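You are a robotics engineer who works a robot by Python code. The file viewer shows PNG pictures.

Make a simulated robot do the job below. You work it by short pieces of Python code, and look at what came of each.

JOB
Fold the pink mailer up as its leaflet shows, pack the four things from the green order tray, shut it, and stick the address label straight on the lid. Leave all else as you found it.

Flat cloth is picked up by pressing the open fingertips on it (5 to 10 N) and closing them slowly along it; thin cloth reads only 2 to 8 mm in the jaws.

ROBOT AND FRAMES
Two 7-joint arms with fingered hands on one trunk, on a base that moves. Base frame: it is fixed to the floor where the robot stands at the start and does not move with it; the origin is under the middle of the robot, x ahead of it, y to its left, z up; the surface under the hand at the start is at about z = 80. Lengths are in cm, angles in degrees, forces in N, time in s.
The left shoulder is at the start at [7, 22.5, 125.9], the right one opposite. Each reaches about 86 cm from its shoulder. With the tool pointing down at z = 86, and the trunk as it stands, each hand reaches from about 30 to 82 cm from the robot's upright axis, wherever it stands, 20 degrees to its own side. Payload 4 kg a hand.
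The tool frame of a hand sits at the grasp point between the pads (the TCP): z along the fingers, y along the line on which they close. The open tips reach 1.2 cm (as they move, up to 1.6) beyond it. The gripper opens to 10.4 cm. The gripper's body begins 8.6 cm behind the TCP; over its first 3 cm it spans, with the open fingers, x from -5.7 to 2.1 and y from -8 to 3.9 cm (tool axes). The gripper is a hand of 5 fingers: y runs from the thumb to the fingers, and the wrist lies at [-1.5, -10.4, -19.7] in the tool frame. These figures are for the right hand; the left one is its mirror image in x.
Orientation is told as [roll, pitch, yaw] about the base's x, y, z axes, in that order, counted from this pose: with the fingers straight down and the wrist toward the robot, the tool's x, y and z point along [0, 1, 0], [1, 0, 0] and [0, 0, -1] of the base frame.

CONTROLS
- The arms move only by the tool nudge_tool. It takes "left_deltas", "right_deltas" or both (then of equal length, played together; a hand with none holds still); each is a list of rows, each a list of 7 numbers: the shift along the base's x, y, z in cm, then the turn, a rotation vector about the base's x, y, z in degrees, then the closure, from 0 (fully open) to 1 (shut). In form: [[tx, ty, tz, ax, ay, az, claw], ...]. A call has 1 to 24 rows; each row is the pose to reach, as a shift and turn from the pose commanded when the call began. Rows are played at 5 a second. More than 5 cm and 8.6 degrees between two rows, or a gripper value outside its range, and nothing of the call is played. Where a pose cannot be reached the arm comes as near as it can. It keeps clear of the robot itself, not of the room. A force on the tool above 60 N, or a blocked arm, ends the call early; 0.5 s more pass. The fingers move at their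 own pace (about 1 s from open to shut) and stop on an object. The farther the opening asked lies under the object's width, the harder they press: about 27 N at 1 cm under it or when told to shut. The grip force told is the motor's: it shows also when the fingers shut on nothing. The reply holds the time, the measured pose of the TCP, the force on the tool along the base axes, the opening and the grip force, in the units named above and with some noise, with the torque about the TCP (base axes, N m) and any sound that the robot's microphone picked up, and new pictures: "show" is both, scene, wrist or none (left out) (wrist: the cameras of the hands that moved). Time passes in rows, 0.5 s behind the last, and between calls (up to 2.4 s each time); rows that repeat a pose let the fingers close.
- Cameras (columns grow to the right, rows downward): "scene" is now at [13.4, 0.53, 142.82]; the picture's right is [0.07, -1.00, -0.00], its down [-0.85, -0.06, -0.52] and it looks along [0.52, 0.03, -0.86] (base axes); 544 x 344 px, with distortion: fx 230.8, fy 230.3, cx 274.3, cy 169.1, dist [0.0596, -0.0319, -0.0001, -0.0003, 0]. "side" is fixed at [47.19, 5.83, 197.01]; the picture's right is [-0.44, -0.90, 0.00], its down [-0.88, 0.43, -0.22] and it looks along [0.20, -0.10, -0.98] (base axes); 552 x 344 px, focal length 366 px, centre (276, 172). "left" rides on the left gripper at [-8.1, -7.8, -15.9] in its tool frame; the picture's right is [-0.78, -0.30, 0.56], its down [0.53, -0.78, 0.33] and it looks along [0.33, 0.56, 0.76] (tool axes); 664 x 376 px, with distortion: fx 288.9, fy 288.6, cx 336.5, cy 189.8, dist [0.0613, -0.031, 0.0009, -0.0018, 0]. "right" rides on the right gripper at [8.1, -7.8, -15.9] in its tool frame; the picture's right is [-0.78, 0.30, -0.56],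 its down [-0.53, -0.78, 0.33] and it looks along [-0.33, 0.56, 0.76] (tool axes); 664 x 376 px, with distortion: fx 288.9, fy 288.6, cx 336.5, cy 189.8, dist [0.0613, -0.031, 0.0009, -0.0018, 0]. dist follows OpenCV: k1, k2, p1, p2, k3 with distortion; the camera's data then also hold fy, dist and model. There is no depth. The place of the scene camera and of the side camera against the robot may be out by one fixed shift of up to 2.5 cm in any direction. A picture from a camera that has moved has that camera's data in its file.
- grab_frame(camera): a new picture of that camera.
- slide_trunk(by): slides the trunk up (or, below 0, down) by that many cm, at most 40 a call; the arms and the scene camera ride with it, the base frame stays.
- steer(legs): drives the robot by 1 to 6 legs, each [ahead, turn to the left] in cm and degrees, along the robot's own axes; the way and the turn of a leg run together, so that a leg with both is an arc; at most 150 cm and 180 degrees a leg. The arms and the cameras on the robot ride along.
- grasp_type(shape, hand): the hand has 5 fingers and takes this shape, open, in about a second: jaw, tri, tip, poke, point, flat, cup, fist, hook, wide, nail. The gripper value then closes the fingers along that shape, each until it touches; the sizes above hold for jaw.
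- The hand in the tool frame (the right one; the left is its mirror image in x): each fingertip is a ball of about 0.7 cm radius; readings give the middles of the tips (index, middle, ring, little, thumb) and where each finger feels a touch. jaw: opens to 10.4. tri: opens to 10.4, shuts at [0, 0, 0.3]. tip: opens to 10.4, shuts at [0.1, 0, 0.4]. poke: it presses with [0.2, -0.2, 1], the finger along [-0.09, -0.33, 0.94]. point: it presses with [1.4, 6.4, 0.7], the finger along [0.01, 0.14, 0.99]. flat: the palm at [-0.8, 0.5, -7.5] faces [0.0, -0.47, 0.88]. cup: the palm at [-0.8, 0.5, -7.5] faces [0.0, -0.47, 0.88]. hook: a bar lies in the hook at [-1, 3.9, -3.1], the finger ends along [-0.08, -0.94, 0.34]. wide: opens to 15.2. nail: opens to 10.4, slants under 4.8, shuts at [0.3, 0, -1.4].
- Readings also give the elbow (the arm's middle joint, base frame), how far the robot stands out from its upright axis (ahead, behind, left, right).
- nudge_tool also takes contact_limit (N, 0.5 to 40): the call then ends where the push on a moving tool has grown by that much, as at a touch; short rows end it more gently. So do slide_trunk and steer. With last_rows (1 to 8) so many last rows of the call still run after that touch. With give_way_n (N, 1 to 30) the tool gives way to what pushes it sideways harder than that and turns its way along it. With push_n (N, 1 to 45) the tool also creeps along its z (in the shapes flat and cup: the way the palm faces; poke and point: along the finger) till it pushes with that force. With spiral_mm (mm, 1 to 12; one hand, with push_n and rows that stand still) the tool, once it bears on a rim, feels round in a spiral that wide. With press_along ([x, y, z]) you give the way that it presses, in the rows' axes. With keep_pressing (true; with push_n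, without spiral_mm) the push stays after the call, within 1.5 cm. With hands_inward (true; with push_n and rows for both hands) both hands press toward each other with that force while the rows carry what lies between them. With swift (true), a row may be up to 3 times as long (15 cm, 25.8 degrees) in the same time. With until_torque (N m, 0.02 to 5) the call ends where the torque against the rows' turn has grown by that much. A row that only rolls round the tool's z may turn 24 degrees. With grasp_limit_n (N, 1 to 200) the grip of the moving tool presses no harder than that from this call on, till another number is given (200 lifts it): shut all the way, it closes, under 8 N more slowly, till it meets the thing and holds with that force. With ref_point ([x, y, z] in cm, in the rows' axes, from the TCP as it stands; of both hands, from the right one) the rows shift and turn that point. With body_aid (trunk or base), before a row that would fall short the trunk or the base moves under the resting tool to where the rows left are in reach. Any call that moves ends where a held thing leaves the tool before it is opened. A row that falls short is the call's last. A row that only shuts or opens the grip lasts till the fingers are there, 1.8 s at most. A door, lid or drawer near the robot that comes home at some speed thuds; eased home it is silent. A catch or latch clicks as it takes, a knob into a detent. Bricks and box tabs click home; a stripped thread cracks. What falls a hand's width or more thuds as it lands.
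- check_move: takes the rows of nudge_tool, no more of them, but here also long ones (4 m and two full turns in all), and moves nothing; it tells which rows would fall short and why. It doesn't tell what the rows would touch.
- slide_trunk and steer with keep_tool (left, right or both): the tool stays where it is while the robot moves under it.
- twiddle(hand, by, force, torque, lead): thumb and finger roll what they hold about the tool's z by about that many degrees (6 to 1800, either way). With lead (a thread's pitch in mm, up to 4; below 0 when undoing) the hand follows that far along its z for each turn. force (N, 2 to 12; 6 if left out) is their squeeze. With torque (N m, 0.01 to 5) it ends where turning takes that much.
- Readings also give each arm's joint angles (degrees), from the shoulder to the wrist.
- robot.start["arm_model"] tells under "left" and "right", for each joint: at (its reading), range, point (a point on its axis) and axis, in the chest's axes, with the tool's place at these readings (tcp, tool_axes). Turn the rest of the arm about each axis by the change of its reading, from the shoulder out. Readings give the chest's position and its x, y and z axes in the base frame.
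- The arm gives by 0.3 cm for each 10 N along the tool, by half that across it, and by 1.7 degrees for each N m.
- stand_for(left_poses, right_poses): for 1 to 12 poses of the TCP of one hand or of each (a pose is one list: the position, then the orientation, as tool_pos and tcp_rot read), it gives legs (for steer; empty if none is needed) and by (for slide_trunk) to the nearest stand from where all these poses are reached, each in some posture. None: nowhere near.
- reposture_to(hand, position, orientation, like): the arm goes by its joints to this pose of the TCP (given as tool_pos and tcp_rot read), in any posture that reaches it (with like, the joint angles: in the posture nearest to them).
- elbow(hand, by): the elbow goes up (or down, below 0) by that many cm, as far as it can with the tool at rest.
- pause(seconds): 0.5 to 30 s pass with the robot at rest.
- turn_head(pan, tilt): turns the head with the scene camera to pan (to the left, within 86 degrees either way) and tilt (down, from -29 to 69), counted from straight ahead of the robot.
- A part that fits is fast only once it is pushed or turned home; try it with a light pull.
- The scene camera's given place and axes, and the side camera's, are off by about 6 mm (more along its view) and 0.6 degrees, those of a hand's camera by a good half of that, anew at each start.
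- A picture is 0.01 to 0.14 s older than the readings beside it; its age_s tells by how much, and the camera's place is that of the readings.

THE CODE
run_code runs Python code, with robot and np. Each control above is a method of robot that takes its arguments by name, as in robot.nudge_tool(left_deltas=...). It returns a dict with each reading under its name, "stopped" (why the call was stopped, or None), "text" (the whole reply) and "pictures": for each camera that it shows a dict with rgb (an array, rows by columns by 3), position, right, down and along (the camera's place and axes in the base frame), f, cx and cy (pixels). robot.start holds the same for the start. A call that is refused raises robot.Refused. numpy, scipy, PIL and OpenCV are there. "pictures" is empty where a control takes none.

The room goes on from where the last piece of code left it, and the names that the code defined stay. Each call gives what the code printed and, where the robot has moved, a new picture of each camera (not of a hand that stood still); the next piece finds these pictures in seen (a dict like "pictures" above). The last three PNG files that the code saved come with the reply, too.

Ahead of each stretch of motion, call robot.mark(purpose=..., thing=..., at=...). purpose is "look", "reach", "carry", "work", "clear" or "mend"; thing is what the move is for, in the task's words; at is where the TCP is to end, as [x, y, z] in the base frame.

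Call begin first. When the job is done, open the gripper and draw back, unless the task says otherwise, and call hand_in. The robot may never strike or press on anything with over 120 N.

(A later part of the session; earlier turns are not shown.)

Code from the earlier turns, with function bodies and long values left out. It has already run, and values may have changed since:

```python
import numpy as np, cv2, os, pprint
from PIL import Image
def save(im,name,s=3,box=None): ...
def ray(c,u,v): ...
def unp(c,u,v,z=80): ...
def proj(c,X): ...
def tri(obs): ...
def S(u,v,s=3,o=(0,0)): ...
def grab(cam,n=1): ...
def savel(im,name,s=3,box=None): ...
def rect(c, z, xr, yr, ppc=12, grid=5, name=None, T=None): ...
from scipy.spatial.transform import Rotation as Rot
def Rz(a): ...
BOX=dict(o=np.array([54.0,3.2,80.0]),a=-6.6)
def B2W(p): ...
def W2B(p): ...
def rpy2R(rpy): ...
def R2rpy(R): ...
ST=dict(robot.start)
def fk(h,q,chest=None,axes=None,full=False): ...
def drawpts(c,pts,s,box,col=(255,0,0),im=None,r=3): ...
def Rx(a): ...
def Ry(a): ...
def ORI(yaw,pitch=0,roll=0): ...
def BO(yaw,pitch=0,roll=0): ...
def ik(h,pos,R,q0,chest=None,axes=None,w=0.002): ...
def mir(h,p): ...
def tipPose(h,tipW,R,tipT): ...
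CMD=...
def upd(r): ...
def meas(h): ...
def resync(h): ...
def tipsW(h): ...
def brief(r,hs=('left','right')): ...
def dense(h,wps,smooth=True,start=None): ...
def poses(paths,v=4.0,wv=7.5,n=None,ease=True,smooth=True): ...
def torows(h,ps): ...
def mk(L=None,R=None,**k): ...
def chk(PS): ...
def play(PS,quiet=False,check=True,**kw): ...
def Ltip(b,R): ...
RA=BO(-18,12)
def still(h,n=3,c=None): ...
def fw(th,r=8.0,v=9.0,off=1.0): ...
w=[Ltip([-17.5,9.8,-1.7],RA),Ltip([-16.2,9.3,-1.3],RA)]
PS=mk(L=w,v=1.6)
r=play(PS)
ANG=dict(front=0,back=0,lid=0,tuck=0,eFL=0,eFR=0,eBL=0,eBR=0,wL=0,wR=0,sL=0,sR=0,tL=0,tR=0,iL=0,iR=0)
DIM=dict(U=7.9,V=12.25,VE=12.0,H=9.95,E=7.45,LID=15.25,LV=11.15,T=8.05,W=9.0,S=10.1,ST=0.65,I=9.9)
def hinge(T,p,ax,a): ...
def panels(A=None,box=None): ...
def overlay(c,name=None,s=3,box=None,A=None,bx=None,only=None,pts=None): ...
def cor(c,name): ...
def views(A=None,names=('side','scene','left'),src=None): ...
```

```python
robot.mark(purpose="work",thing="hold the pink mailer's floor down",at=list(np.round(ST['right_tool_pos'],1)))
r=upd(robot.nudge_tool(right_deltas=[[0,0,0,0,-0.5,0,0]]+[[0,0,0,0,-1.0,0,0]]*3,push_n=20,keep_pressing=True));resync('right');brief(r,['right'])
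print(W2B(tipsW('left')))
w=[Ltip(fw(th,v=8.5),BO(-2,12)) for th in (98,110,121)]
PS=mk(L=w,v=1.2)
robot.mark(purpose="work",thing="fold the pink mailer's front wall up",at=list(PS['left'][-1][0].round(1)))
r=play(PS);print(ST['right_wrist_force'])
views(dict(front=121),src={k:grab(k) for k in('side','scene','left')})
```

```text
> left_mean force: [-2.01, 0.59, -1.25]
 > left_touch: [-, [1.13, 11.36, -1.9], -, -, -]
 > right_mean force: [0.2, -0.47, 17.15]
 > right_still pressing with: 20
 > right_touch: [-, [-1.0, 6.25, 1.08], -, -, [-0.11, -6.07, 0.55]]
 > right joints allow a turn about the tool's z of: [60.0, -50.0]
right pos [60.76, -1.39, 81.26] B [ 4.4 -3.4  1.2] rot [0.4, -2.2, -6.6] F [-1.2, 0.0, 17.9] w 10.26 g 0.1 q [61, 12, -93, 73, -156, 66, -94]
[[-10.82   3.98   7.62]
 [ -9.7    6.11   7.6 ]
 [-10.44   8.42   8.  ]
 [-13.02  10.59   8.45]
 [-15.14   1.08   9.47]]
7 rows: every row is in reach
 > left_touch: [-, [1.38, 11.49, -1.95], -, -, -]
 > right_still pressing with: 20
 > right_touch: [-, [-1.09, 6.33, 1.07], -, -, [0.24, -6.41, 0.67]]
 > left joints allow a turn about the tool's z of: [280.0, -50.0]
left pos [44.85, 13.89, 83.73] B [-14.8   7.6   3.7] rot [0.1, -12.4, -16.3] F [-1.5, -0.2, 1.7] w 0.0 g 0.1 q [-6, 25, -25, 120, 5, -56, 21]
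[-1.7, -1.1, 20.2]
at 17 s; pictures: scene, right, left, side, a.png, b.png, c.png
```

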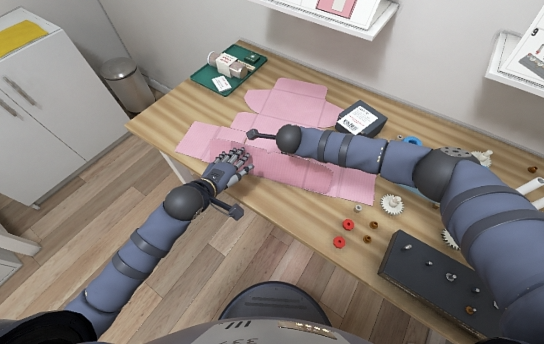

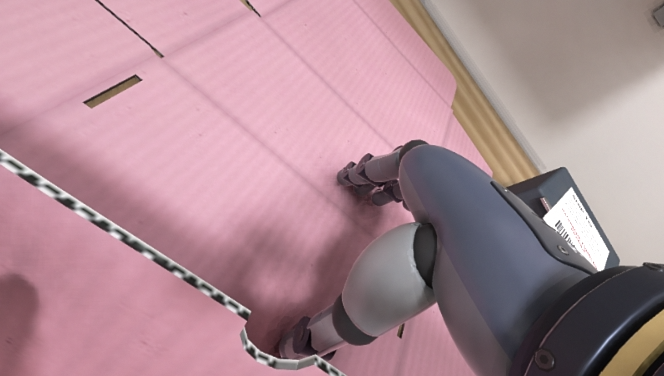

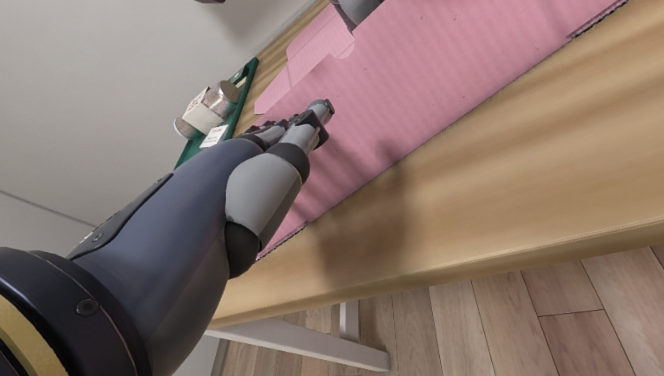

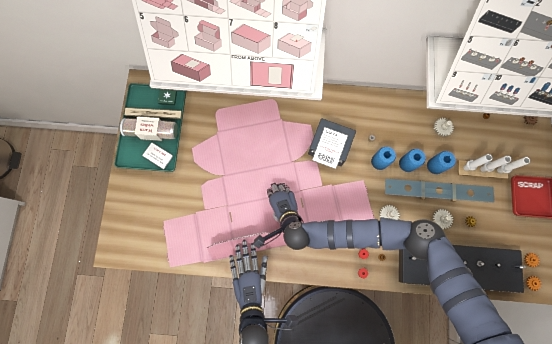

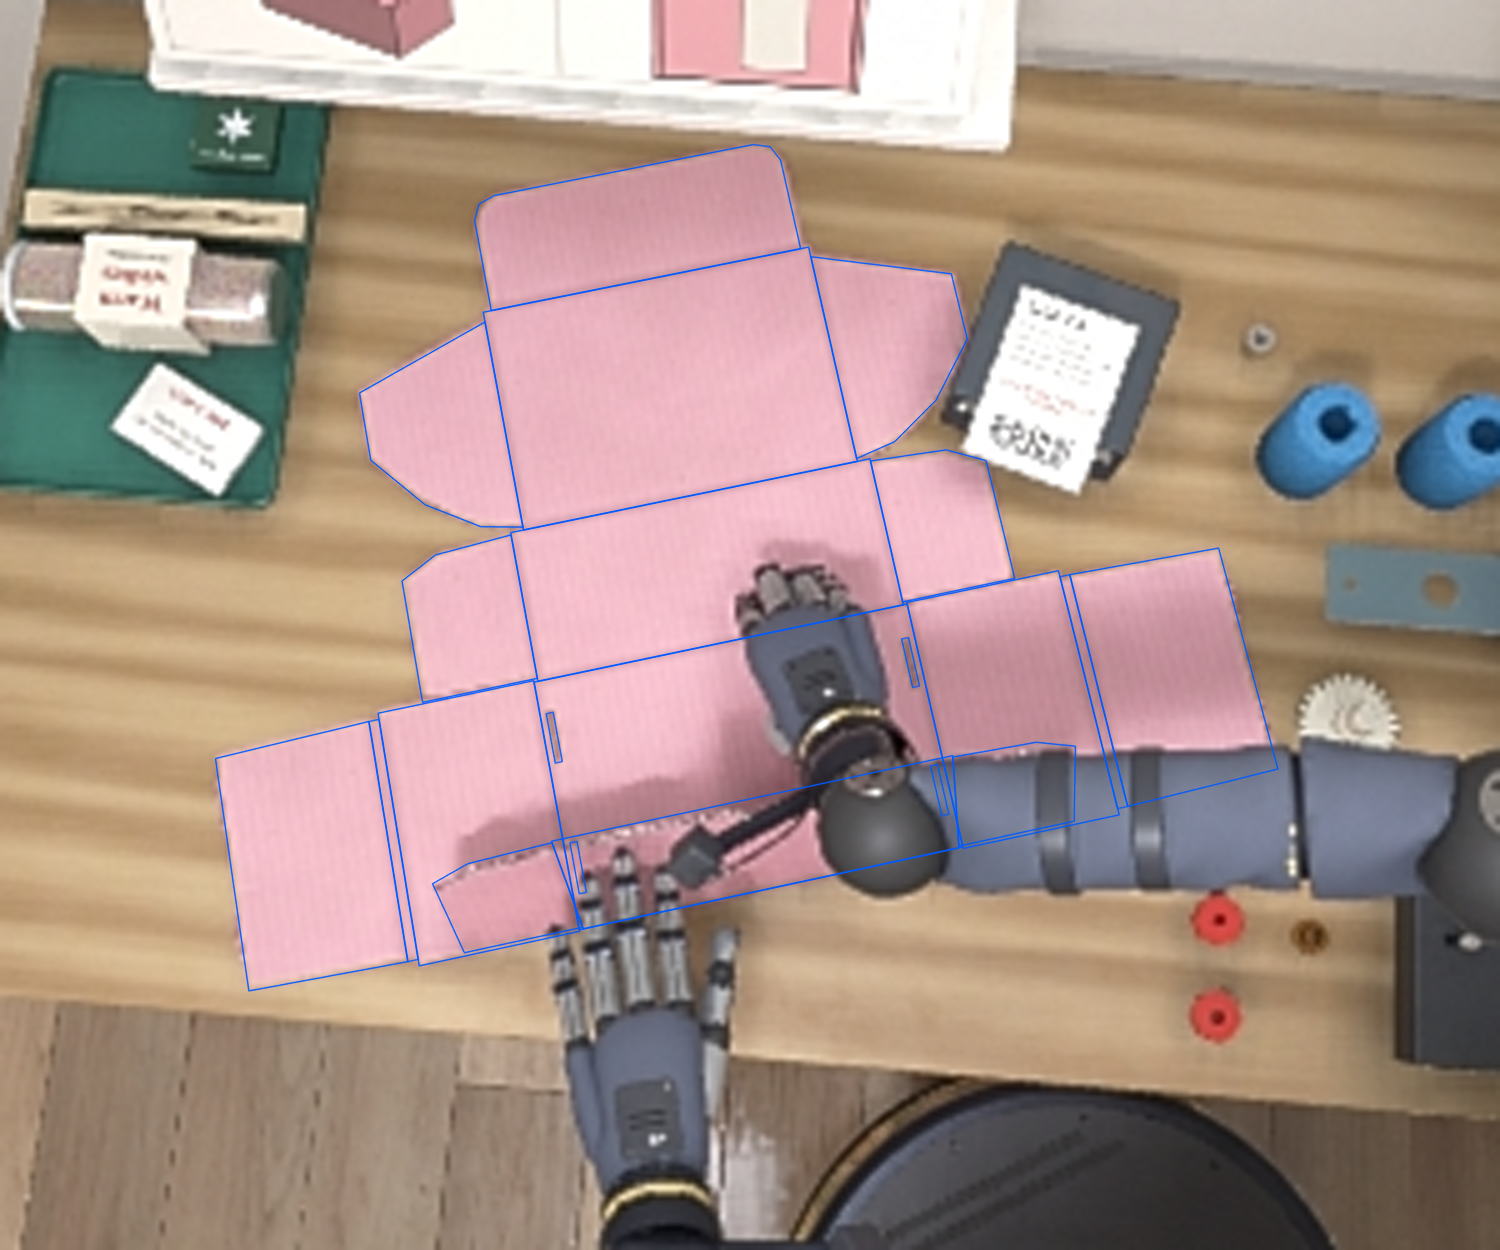

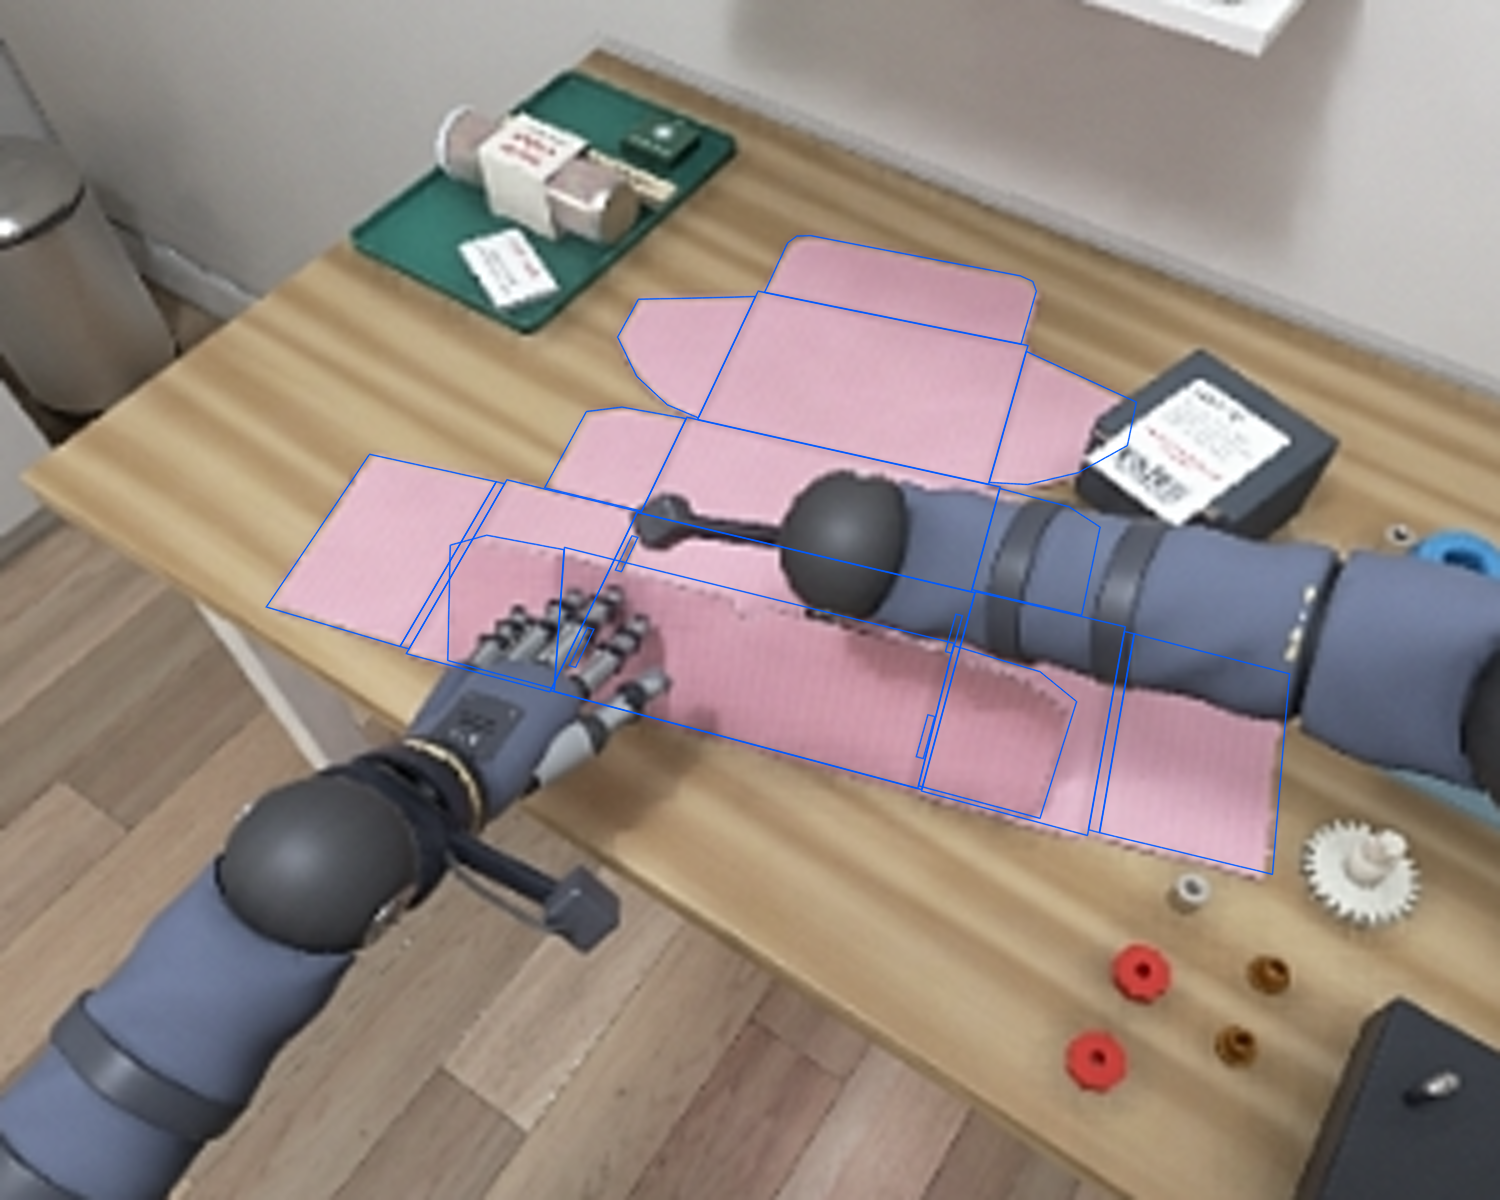

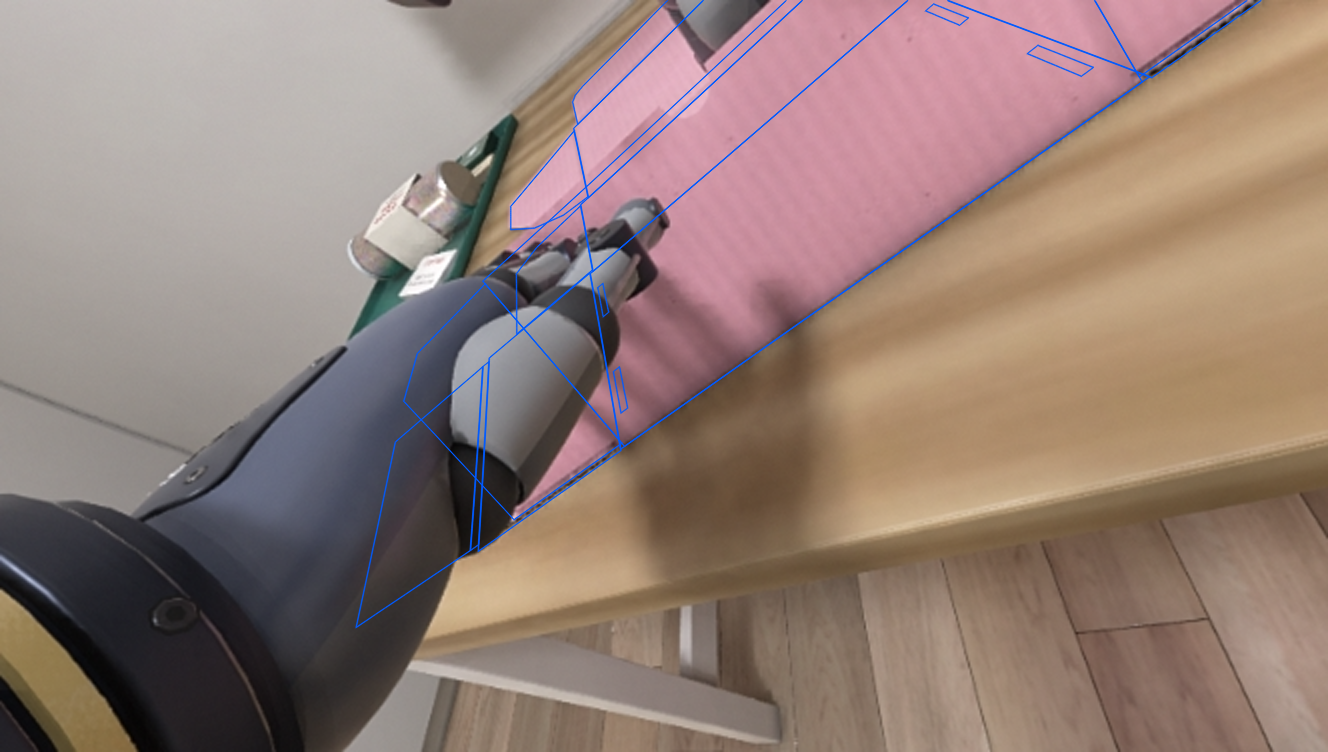

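```python
w=[Ltip(fw(th,v=8.5),BO(-2,12)) for th in (105,90,74)]
PS=mk(L=w,v=1.6)
robot.mark(purpose="clear",thing="front wall of the pink mailer",at=list(PS['left'][-1][0].round(1)))
r=play(PS)
def snap(names=('side','scene','left','right')):
    global SN
    SN={k:grab(k) for k in names};return SN
snap()
views(dict(front=90),src=SN)
```

```text
6 rows: every row is in reach
 > left_touch: [-, [1.49, 11.71, -2.37], -, -, -]
 > right_still pressing with: 20
 > right_touch: [-, [-1.16, 6.16, 1.2], -, -, [0.32, -6.65, 0.67]]
 > left joints allow a turn about the tool's z of: [290.0, -50.0]
left pos [38.93, 15.42, 83.48] B [-20.9   7.6   3.4] rot [-0.1, -12.0, -16.0] F [-0.5, -0.5, -0.7] w 0.0 g 0.0 q [-17, 30, -23, 128, 1, -53, 24]
at 20 s; pictures: scene, left, side, a.png, b.png, c.png
```

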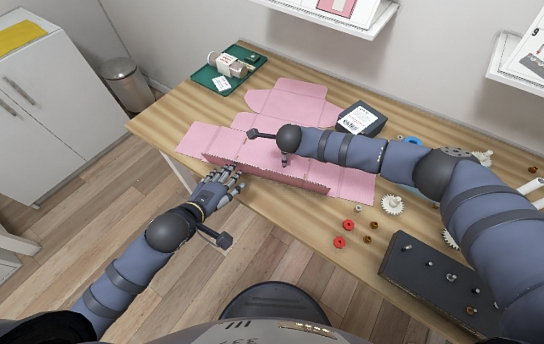

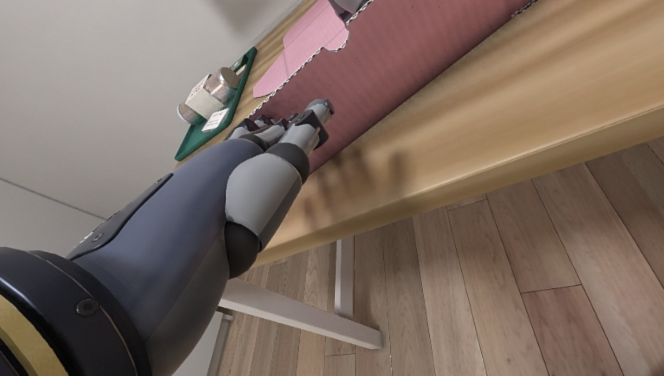

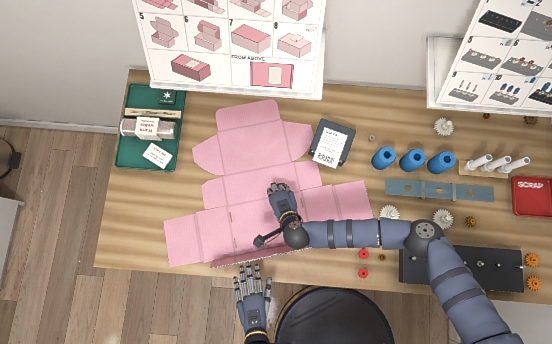

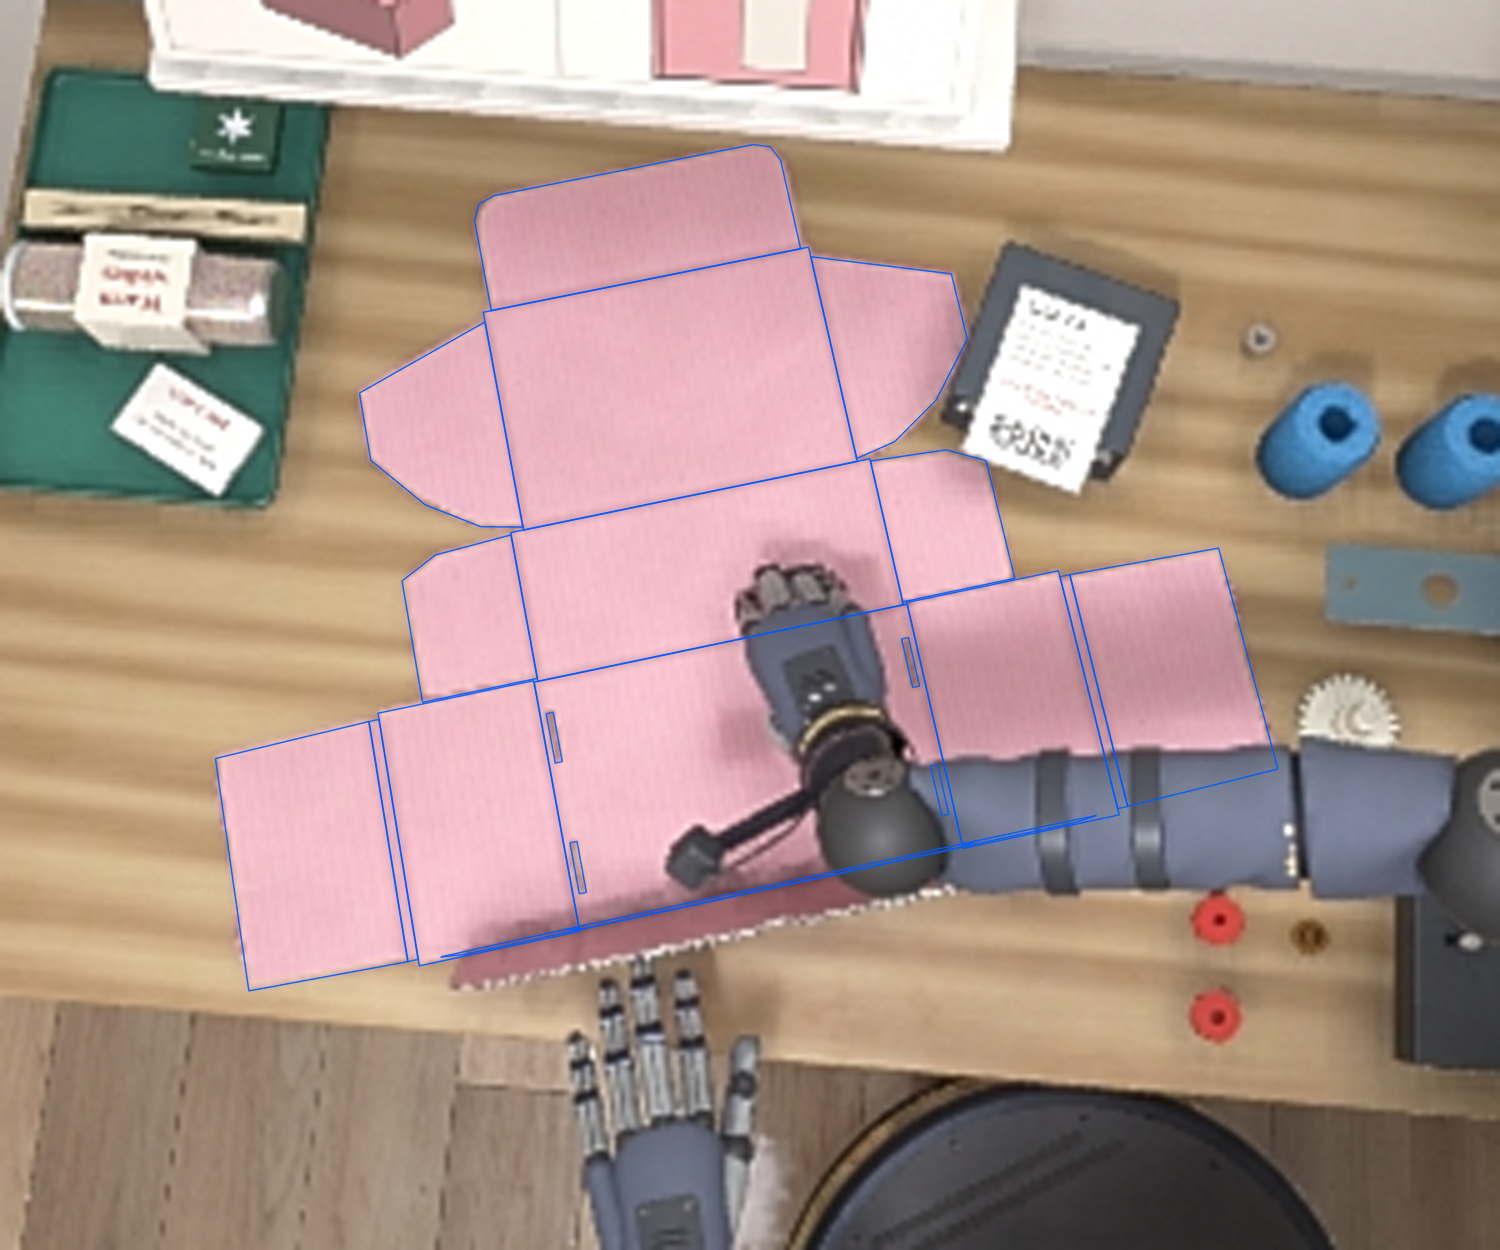

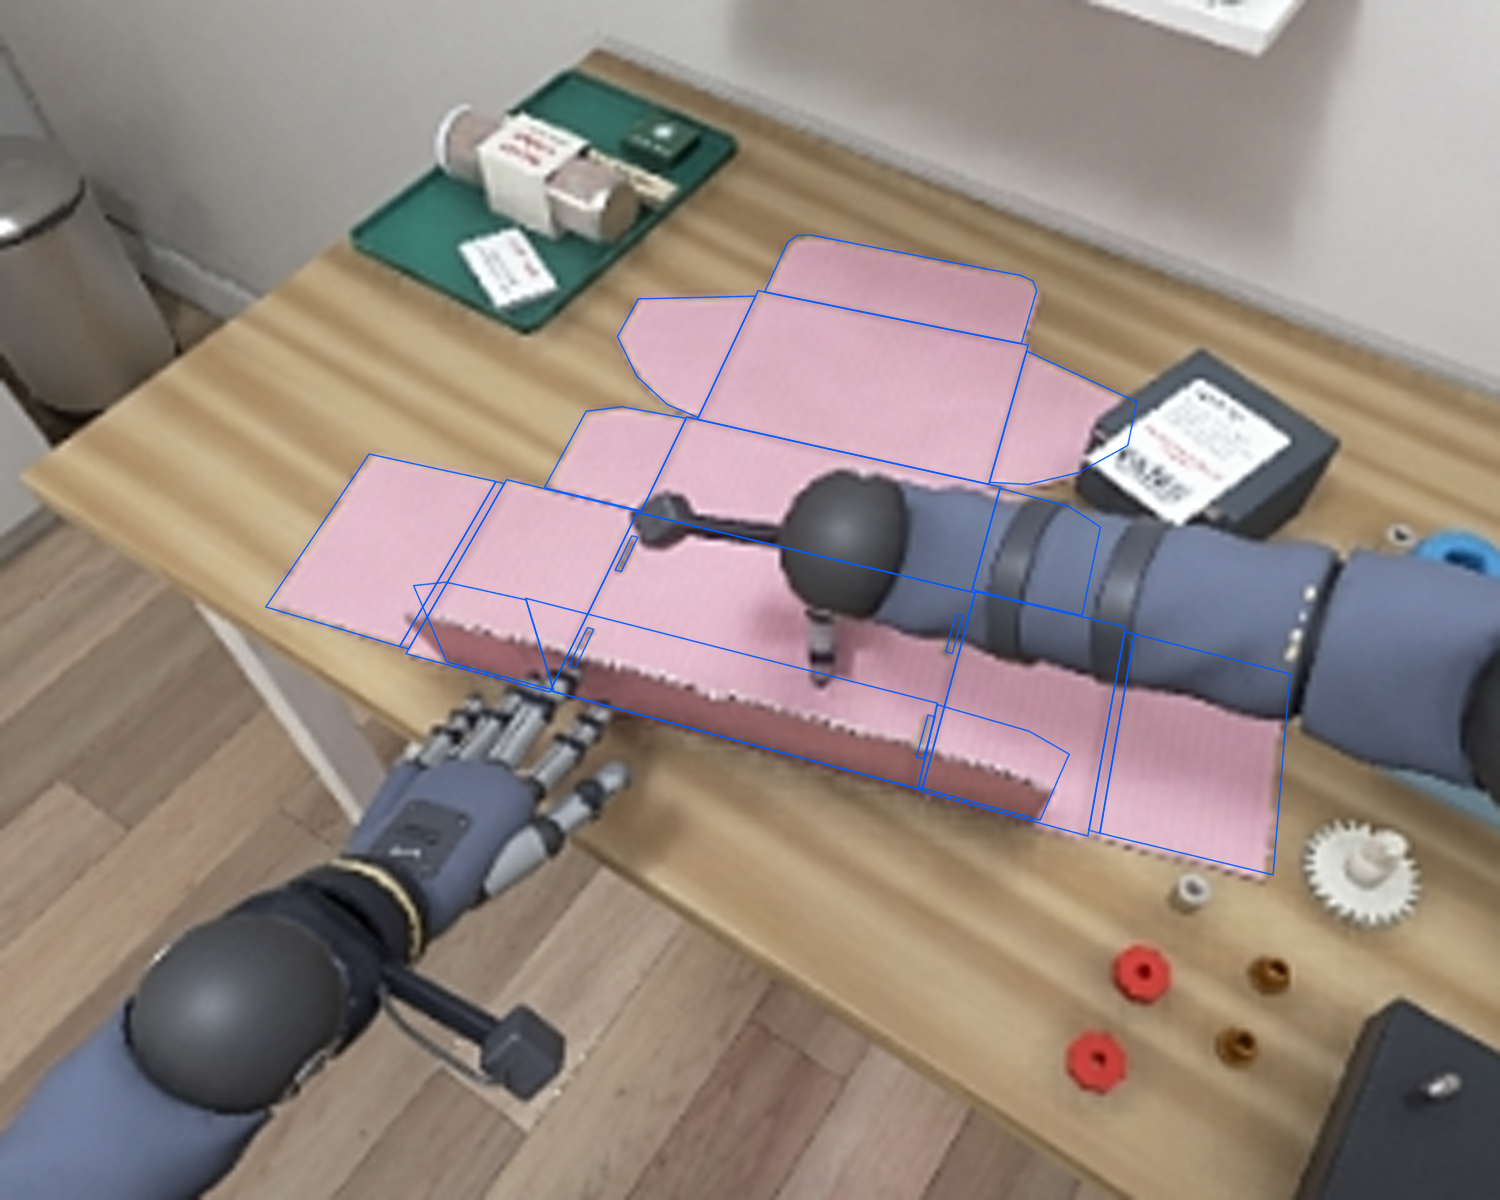

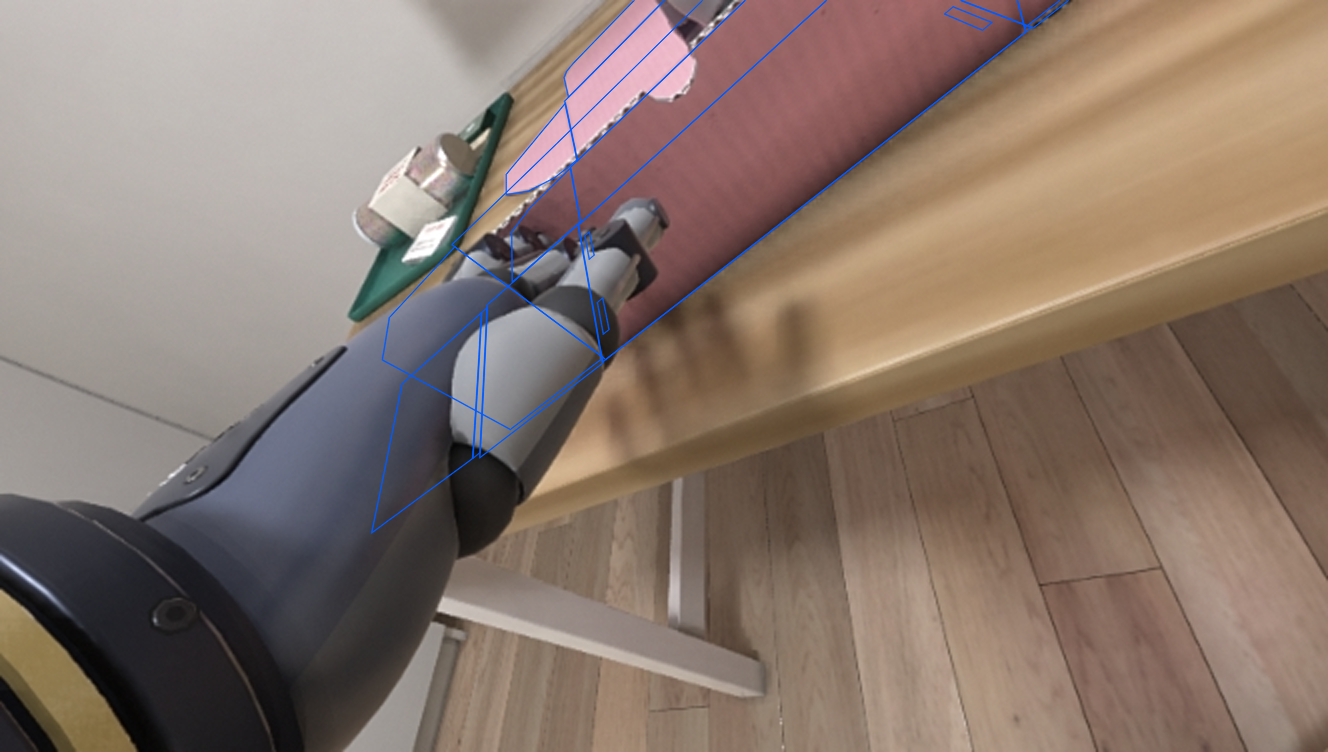

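```python
w=[Ltip(fw(th,v=8.5),BO(-2,12)) for th in (62,50)]
PS=mk(L=w,v=1.4)
r=play(PS)
snap()
views(dict(front=60),src=SN)
```

```text
4 rows: every row is in reach
 > right_still pressing with: 20
 > right_touch: [-, [-1.08, 6.18, 1.03], -, -, [0.29, -6.65, 0.68]]
 > left joints allow a turn about the tool's z of: [290.0, -40.0]
left pos [36.24, 16.04, 81.62] B [-23.6   7.6   1.6] rot [-0.1, -12.1, -16.0] F [0.1, 0.8, 0.2] w 0.0 g 0.0 q [-24, 30, -22, 128, -2, -48, 25]
at 24 s; pictures: scene, left, side, a.png, b.png, c.png
```

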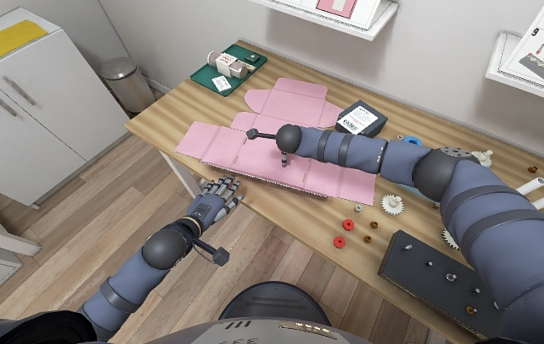

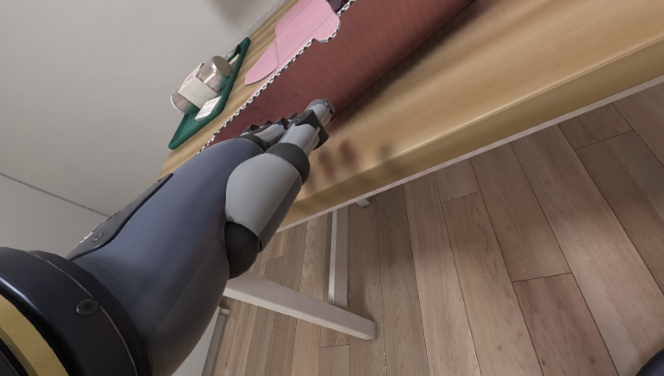

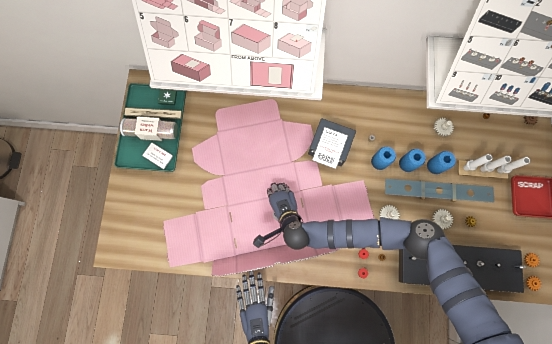

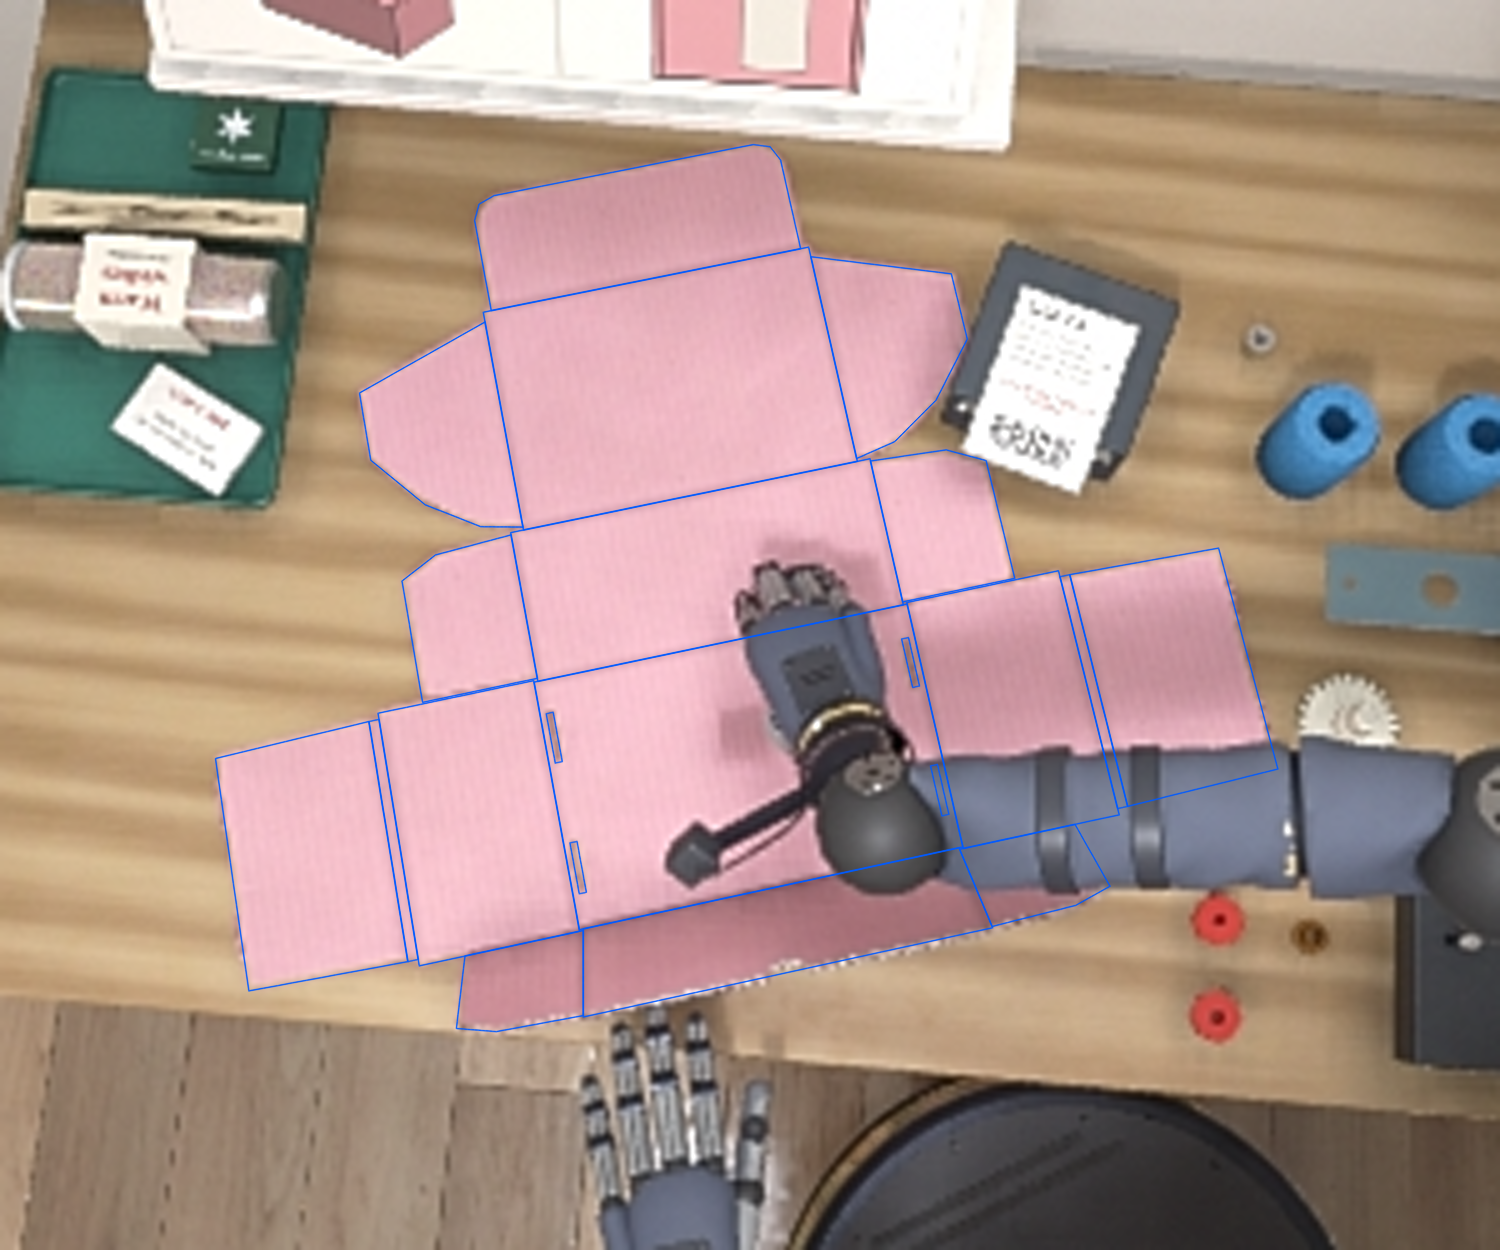

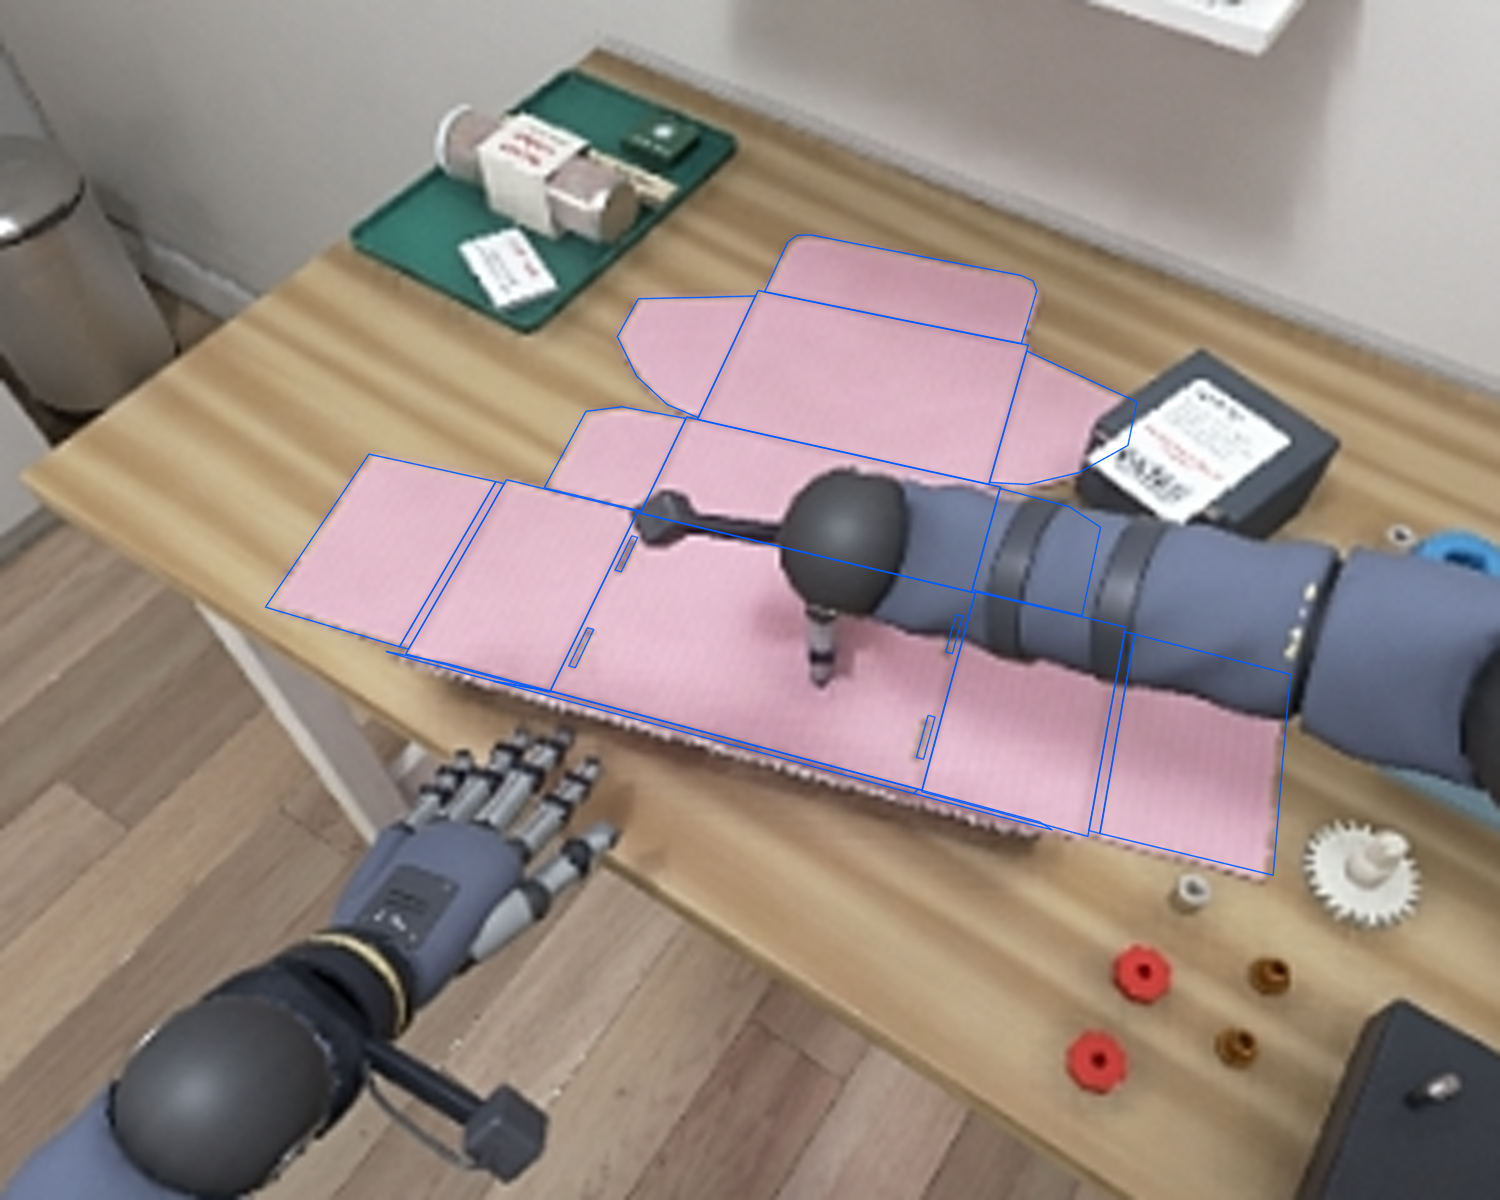

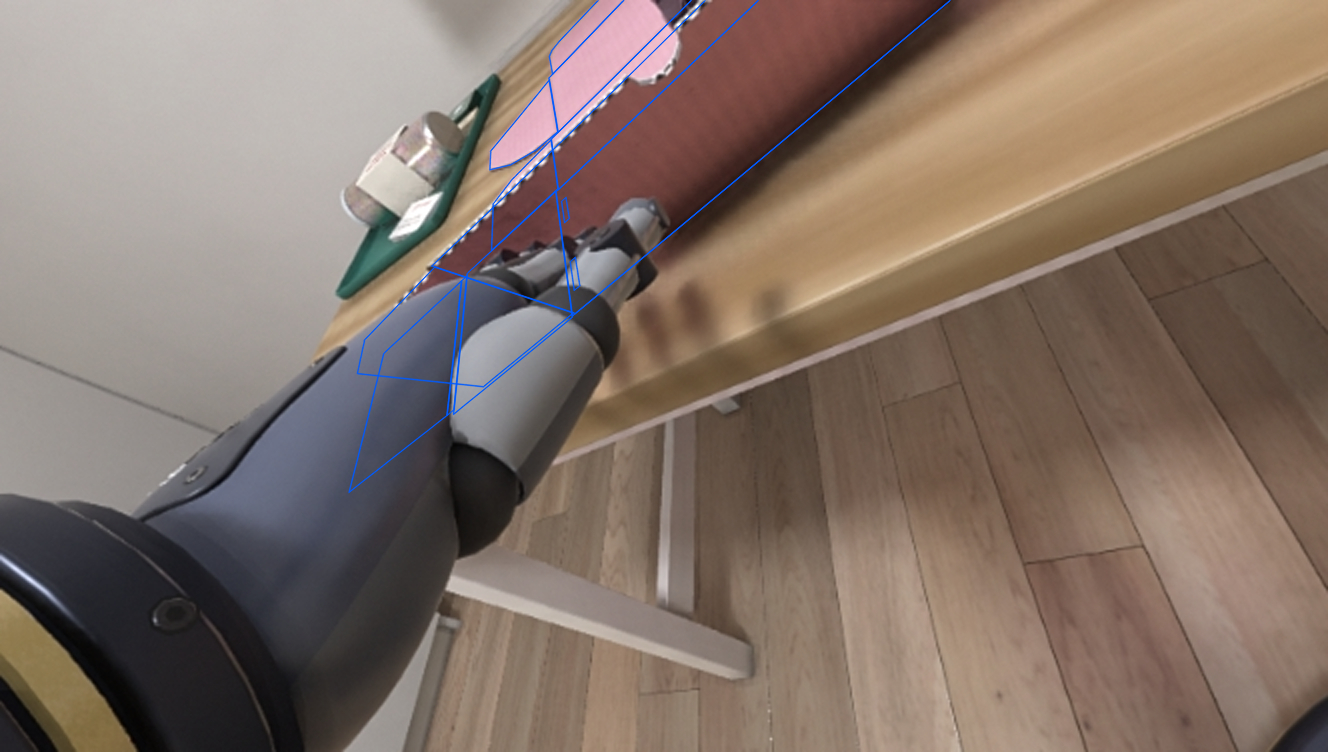

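```python
resync('right')
p0=W2B(CMD['right'][0]);Rh=BO(3,2)
PS=mk(R=[(B2W([p0[0]+1,p0[1]+.7,3.0]),),(B2W([9.8,0.5,3.0]),Rh),(B2W([10.6,1,1.75]),Rh)],v=2.5)
robot.mark(purpose="reach",thing="hold the pink mailer's floor down, further back",at=list(B2W([10.6,1,1.3]).round(1)))
r=play(PS)
def press(h,n,rows=5,**k):
    r=upd(robot.nudge_tool(**{h+'_deltas':still(h,rows)},push_n=n,keep_pressing=True,**k));resync(h);brief(r,[h]);return r
press('right',20)
w=[Ltip(fw(th,v=8.5-2.0*min(1,(th-50)/25)),BO(-2,12-10*max(0,(th-80)/72))) for th in (62,75,90,105,120,135,152)]
PS=mk(L=w,v=1.7)
robot.mark(purpose="work",thing="crease the pink mailer's front wall",at=list(PS['left'][-1][0].round(1)))
r=play(PS);print(ST['right_wrist_force'])
snap();views(dict(front=152),src=SN)
```

```text
6 rows: every row is in reach
 > right_touch: [-, [-1.05, 5.85, 1.09], -, -, [-0.04, -6.08, 0.85]]
 > right joints allow a turn about the tool's z of: [20.0, -40.0]
right pos [67.55, 1.13, 81.25] B [10.3  0.7  1.2] rot [0.1, -1.7, -10.8] F [-4.0, -1.7, 10.5] w 9.96 g 0.0 q [64, -2, -93, 45, -148, 57, -100]
 > left_mean force: [-0.24, 0.2, -0.11]
 > right_mean force: [-5.01, -1.97, 18.04]
 > right_still pressing with: 20
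 > right_touch: [-, [-1.02, 6.25, 1.11], -, -, [-0.1, -6.09, 0.65]]
 > right joints allow a turn about the tool's z of: [20.0, -40.0]
right pos [67.66, 1.22, 81.26] B [10.4  0.8  1.2] rot [0.0, -2.0, -10.9] F [-6.0, -2.7, 21.4] w 10.4 g 0.1 q [64, -2, -93, 44, -148, 57, -100]
10 rows: every row is in reach
 > left_touch: [-, [1.08, 11.48, -2.06], -, -, -]
 > right_still pressing with: 20
 > right_touch: [-, [-1.04, 6.34, 1.09], -, -, [0.37, -6.15, 0.75]]
 > left joints allow a turn about the tool's z of: [160.0, -60.0]
left pos [47.12, 11.27, 82.78] B [-11.9   5.6   2.7] rot [0.0, -3.5, -15.7] F [-8.0, 2.2, 5.2] w 9.6 g 0.1 q [5, 19, -28, 113, 7, -69, 19]
[-1.1, -1.6, 19.1]
at 31 s; pictures: scene, right, left, side, a.png, b.png, c.png
```

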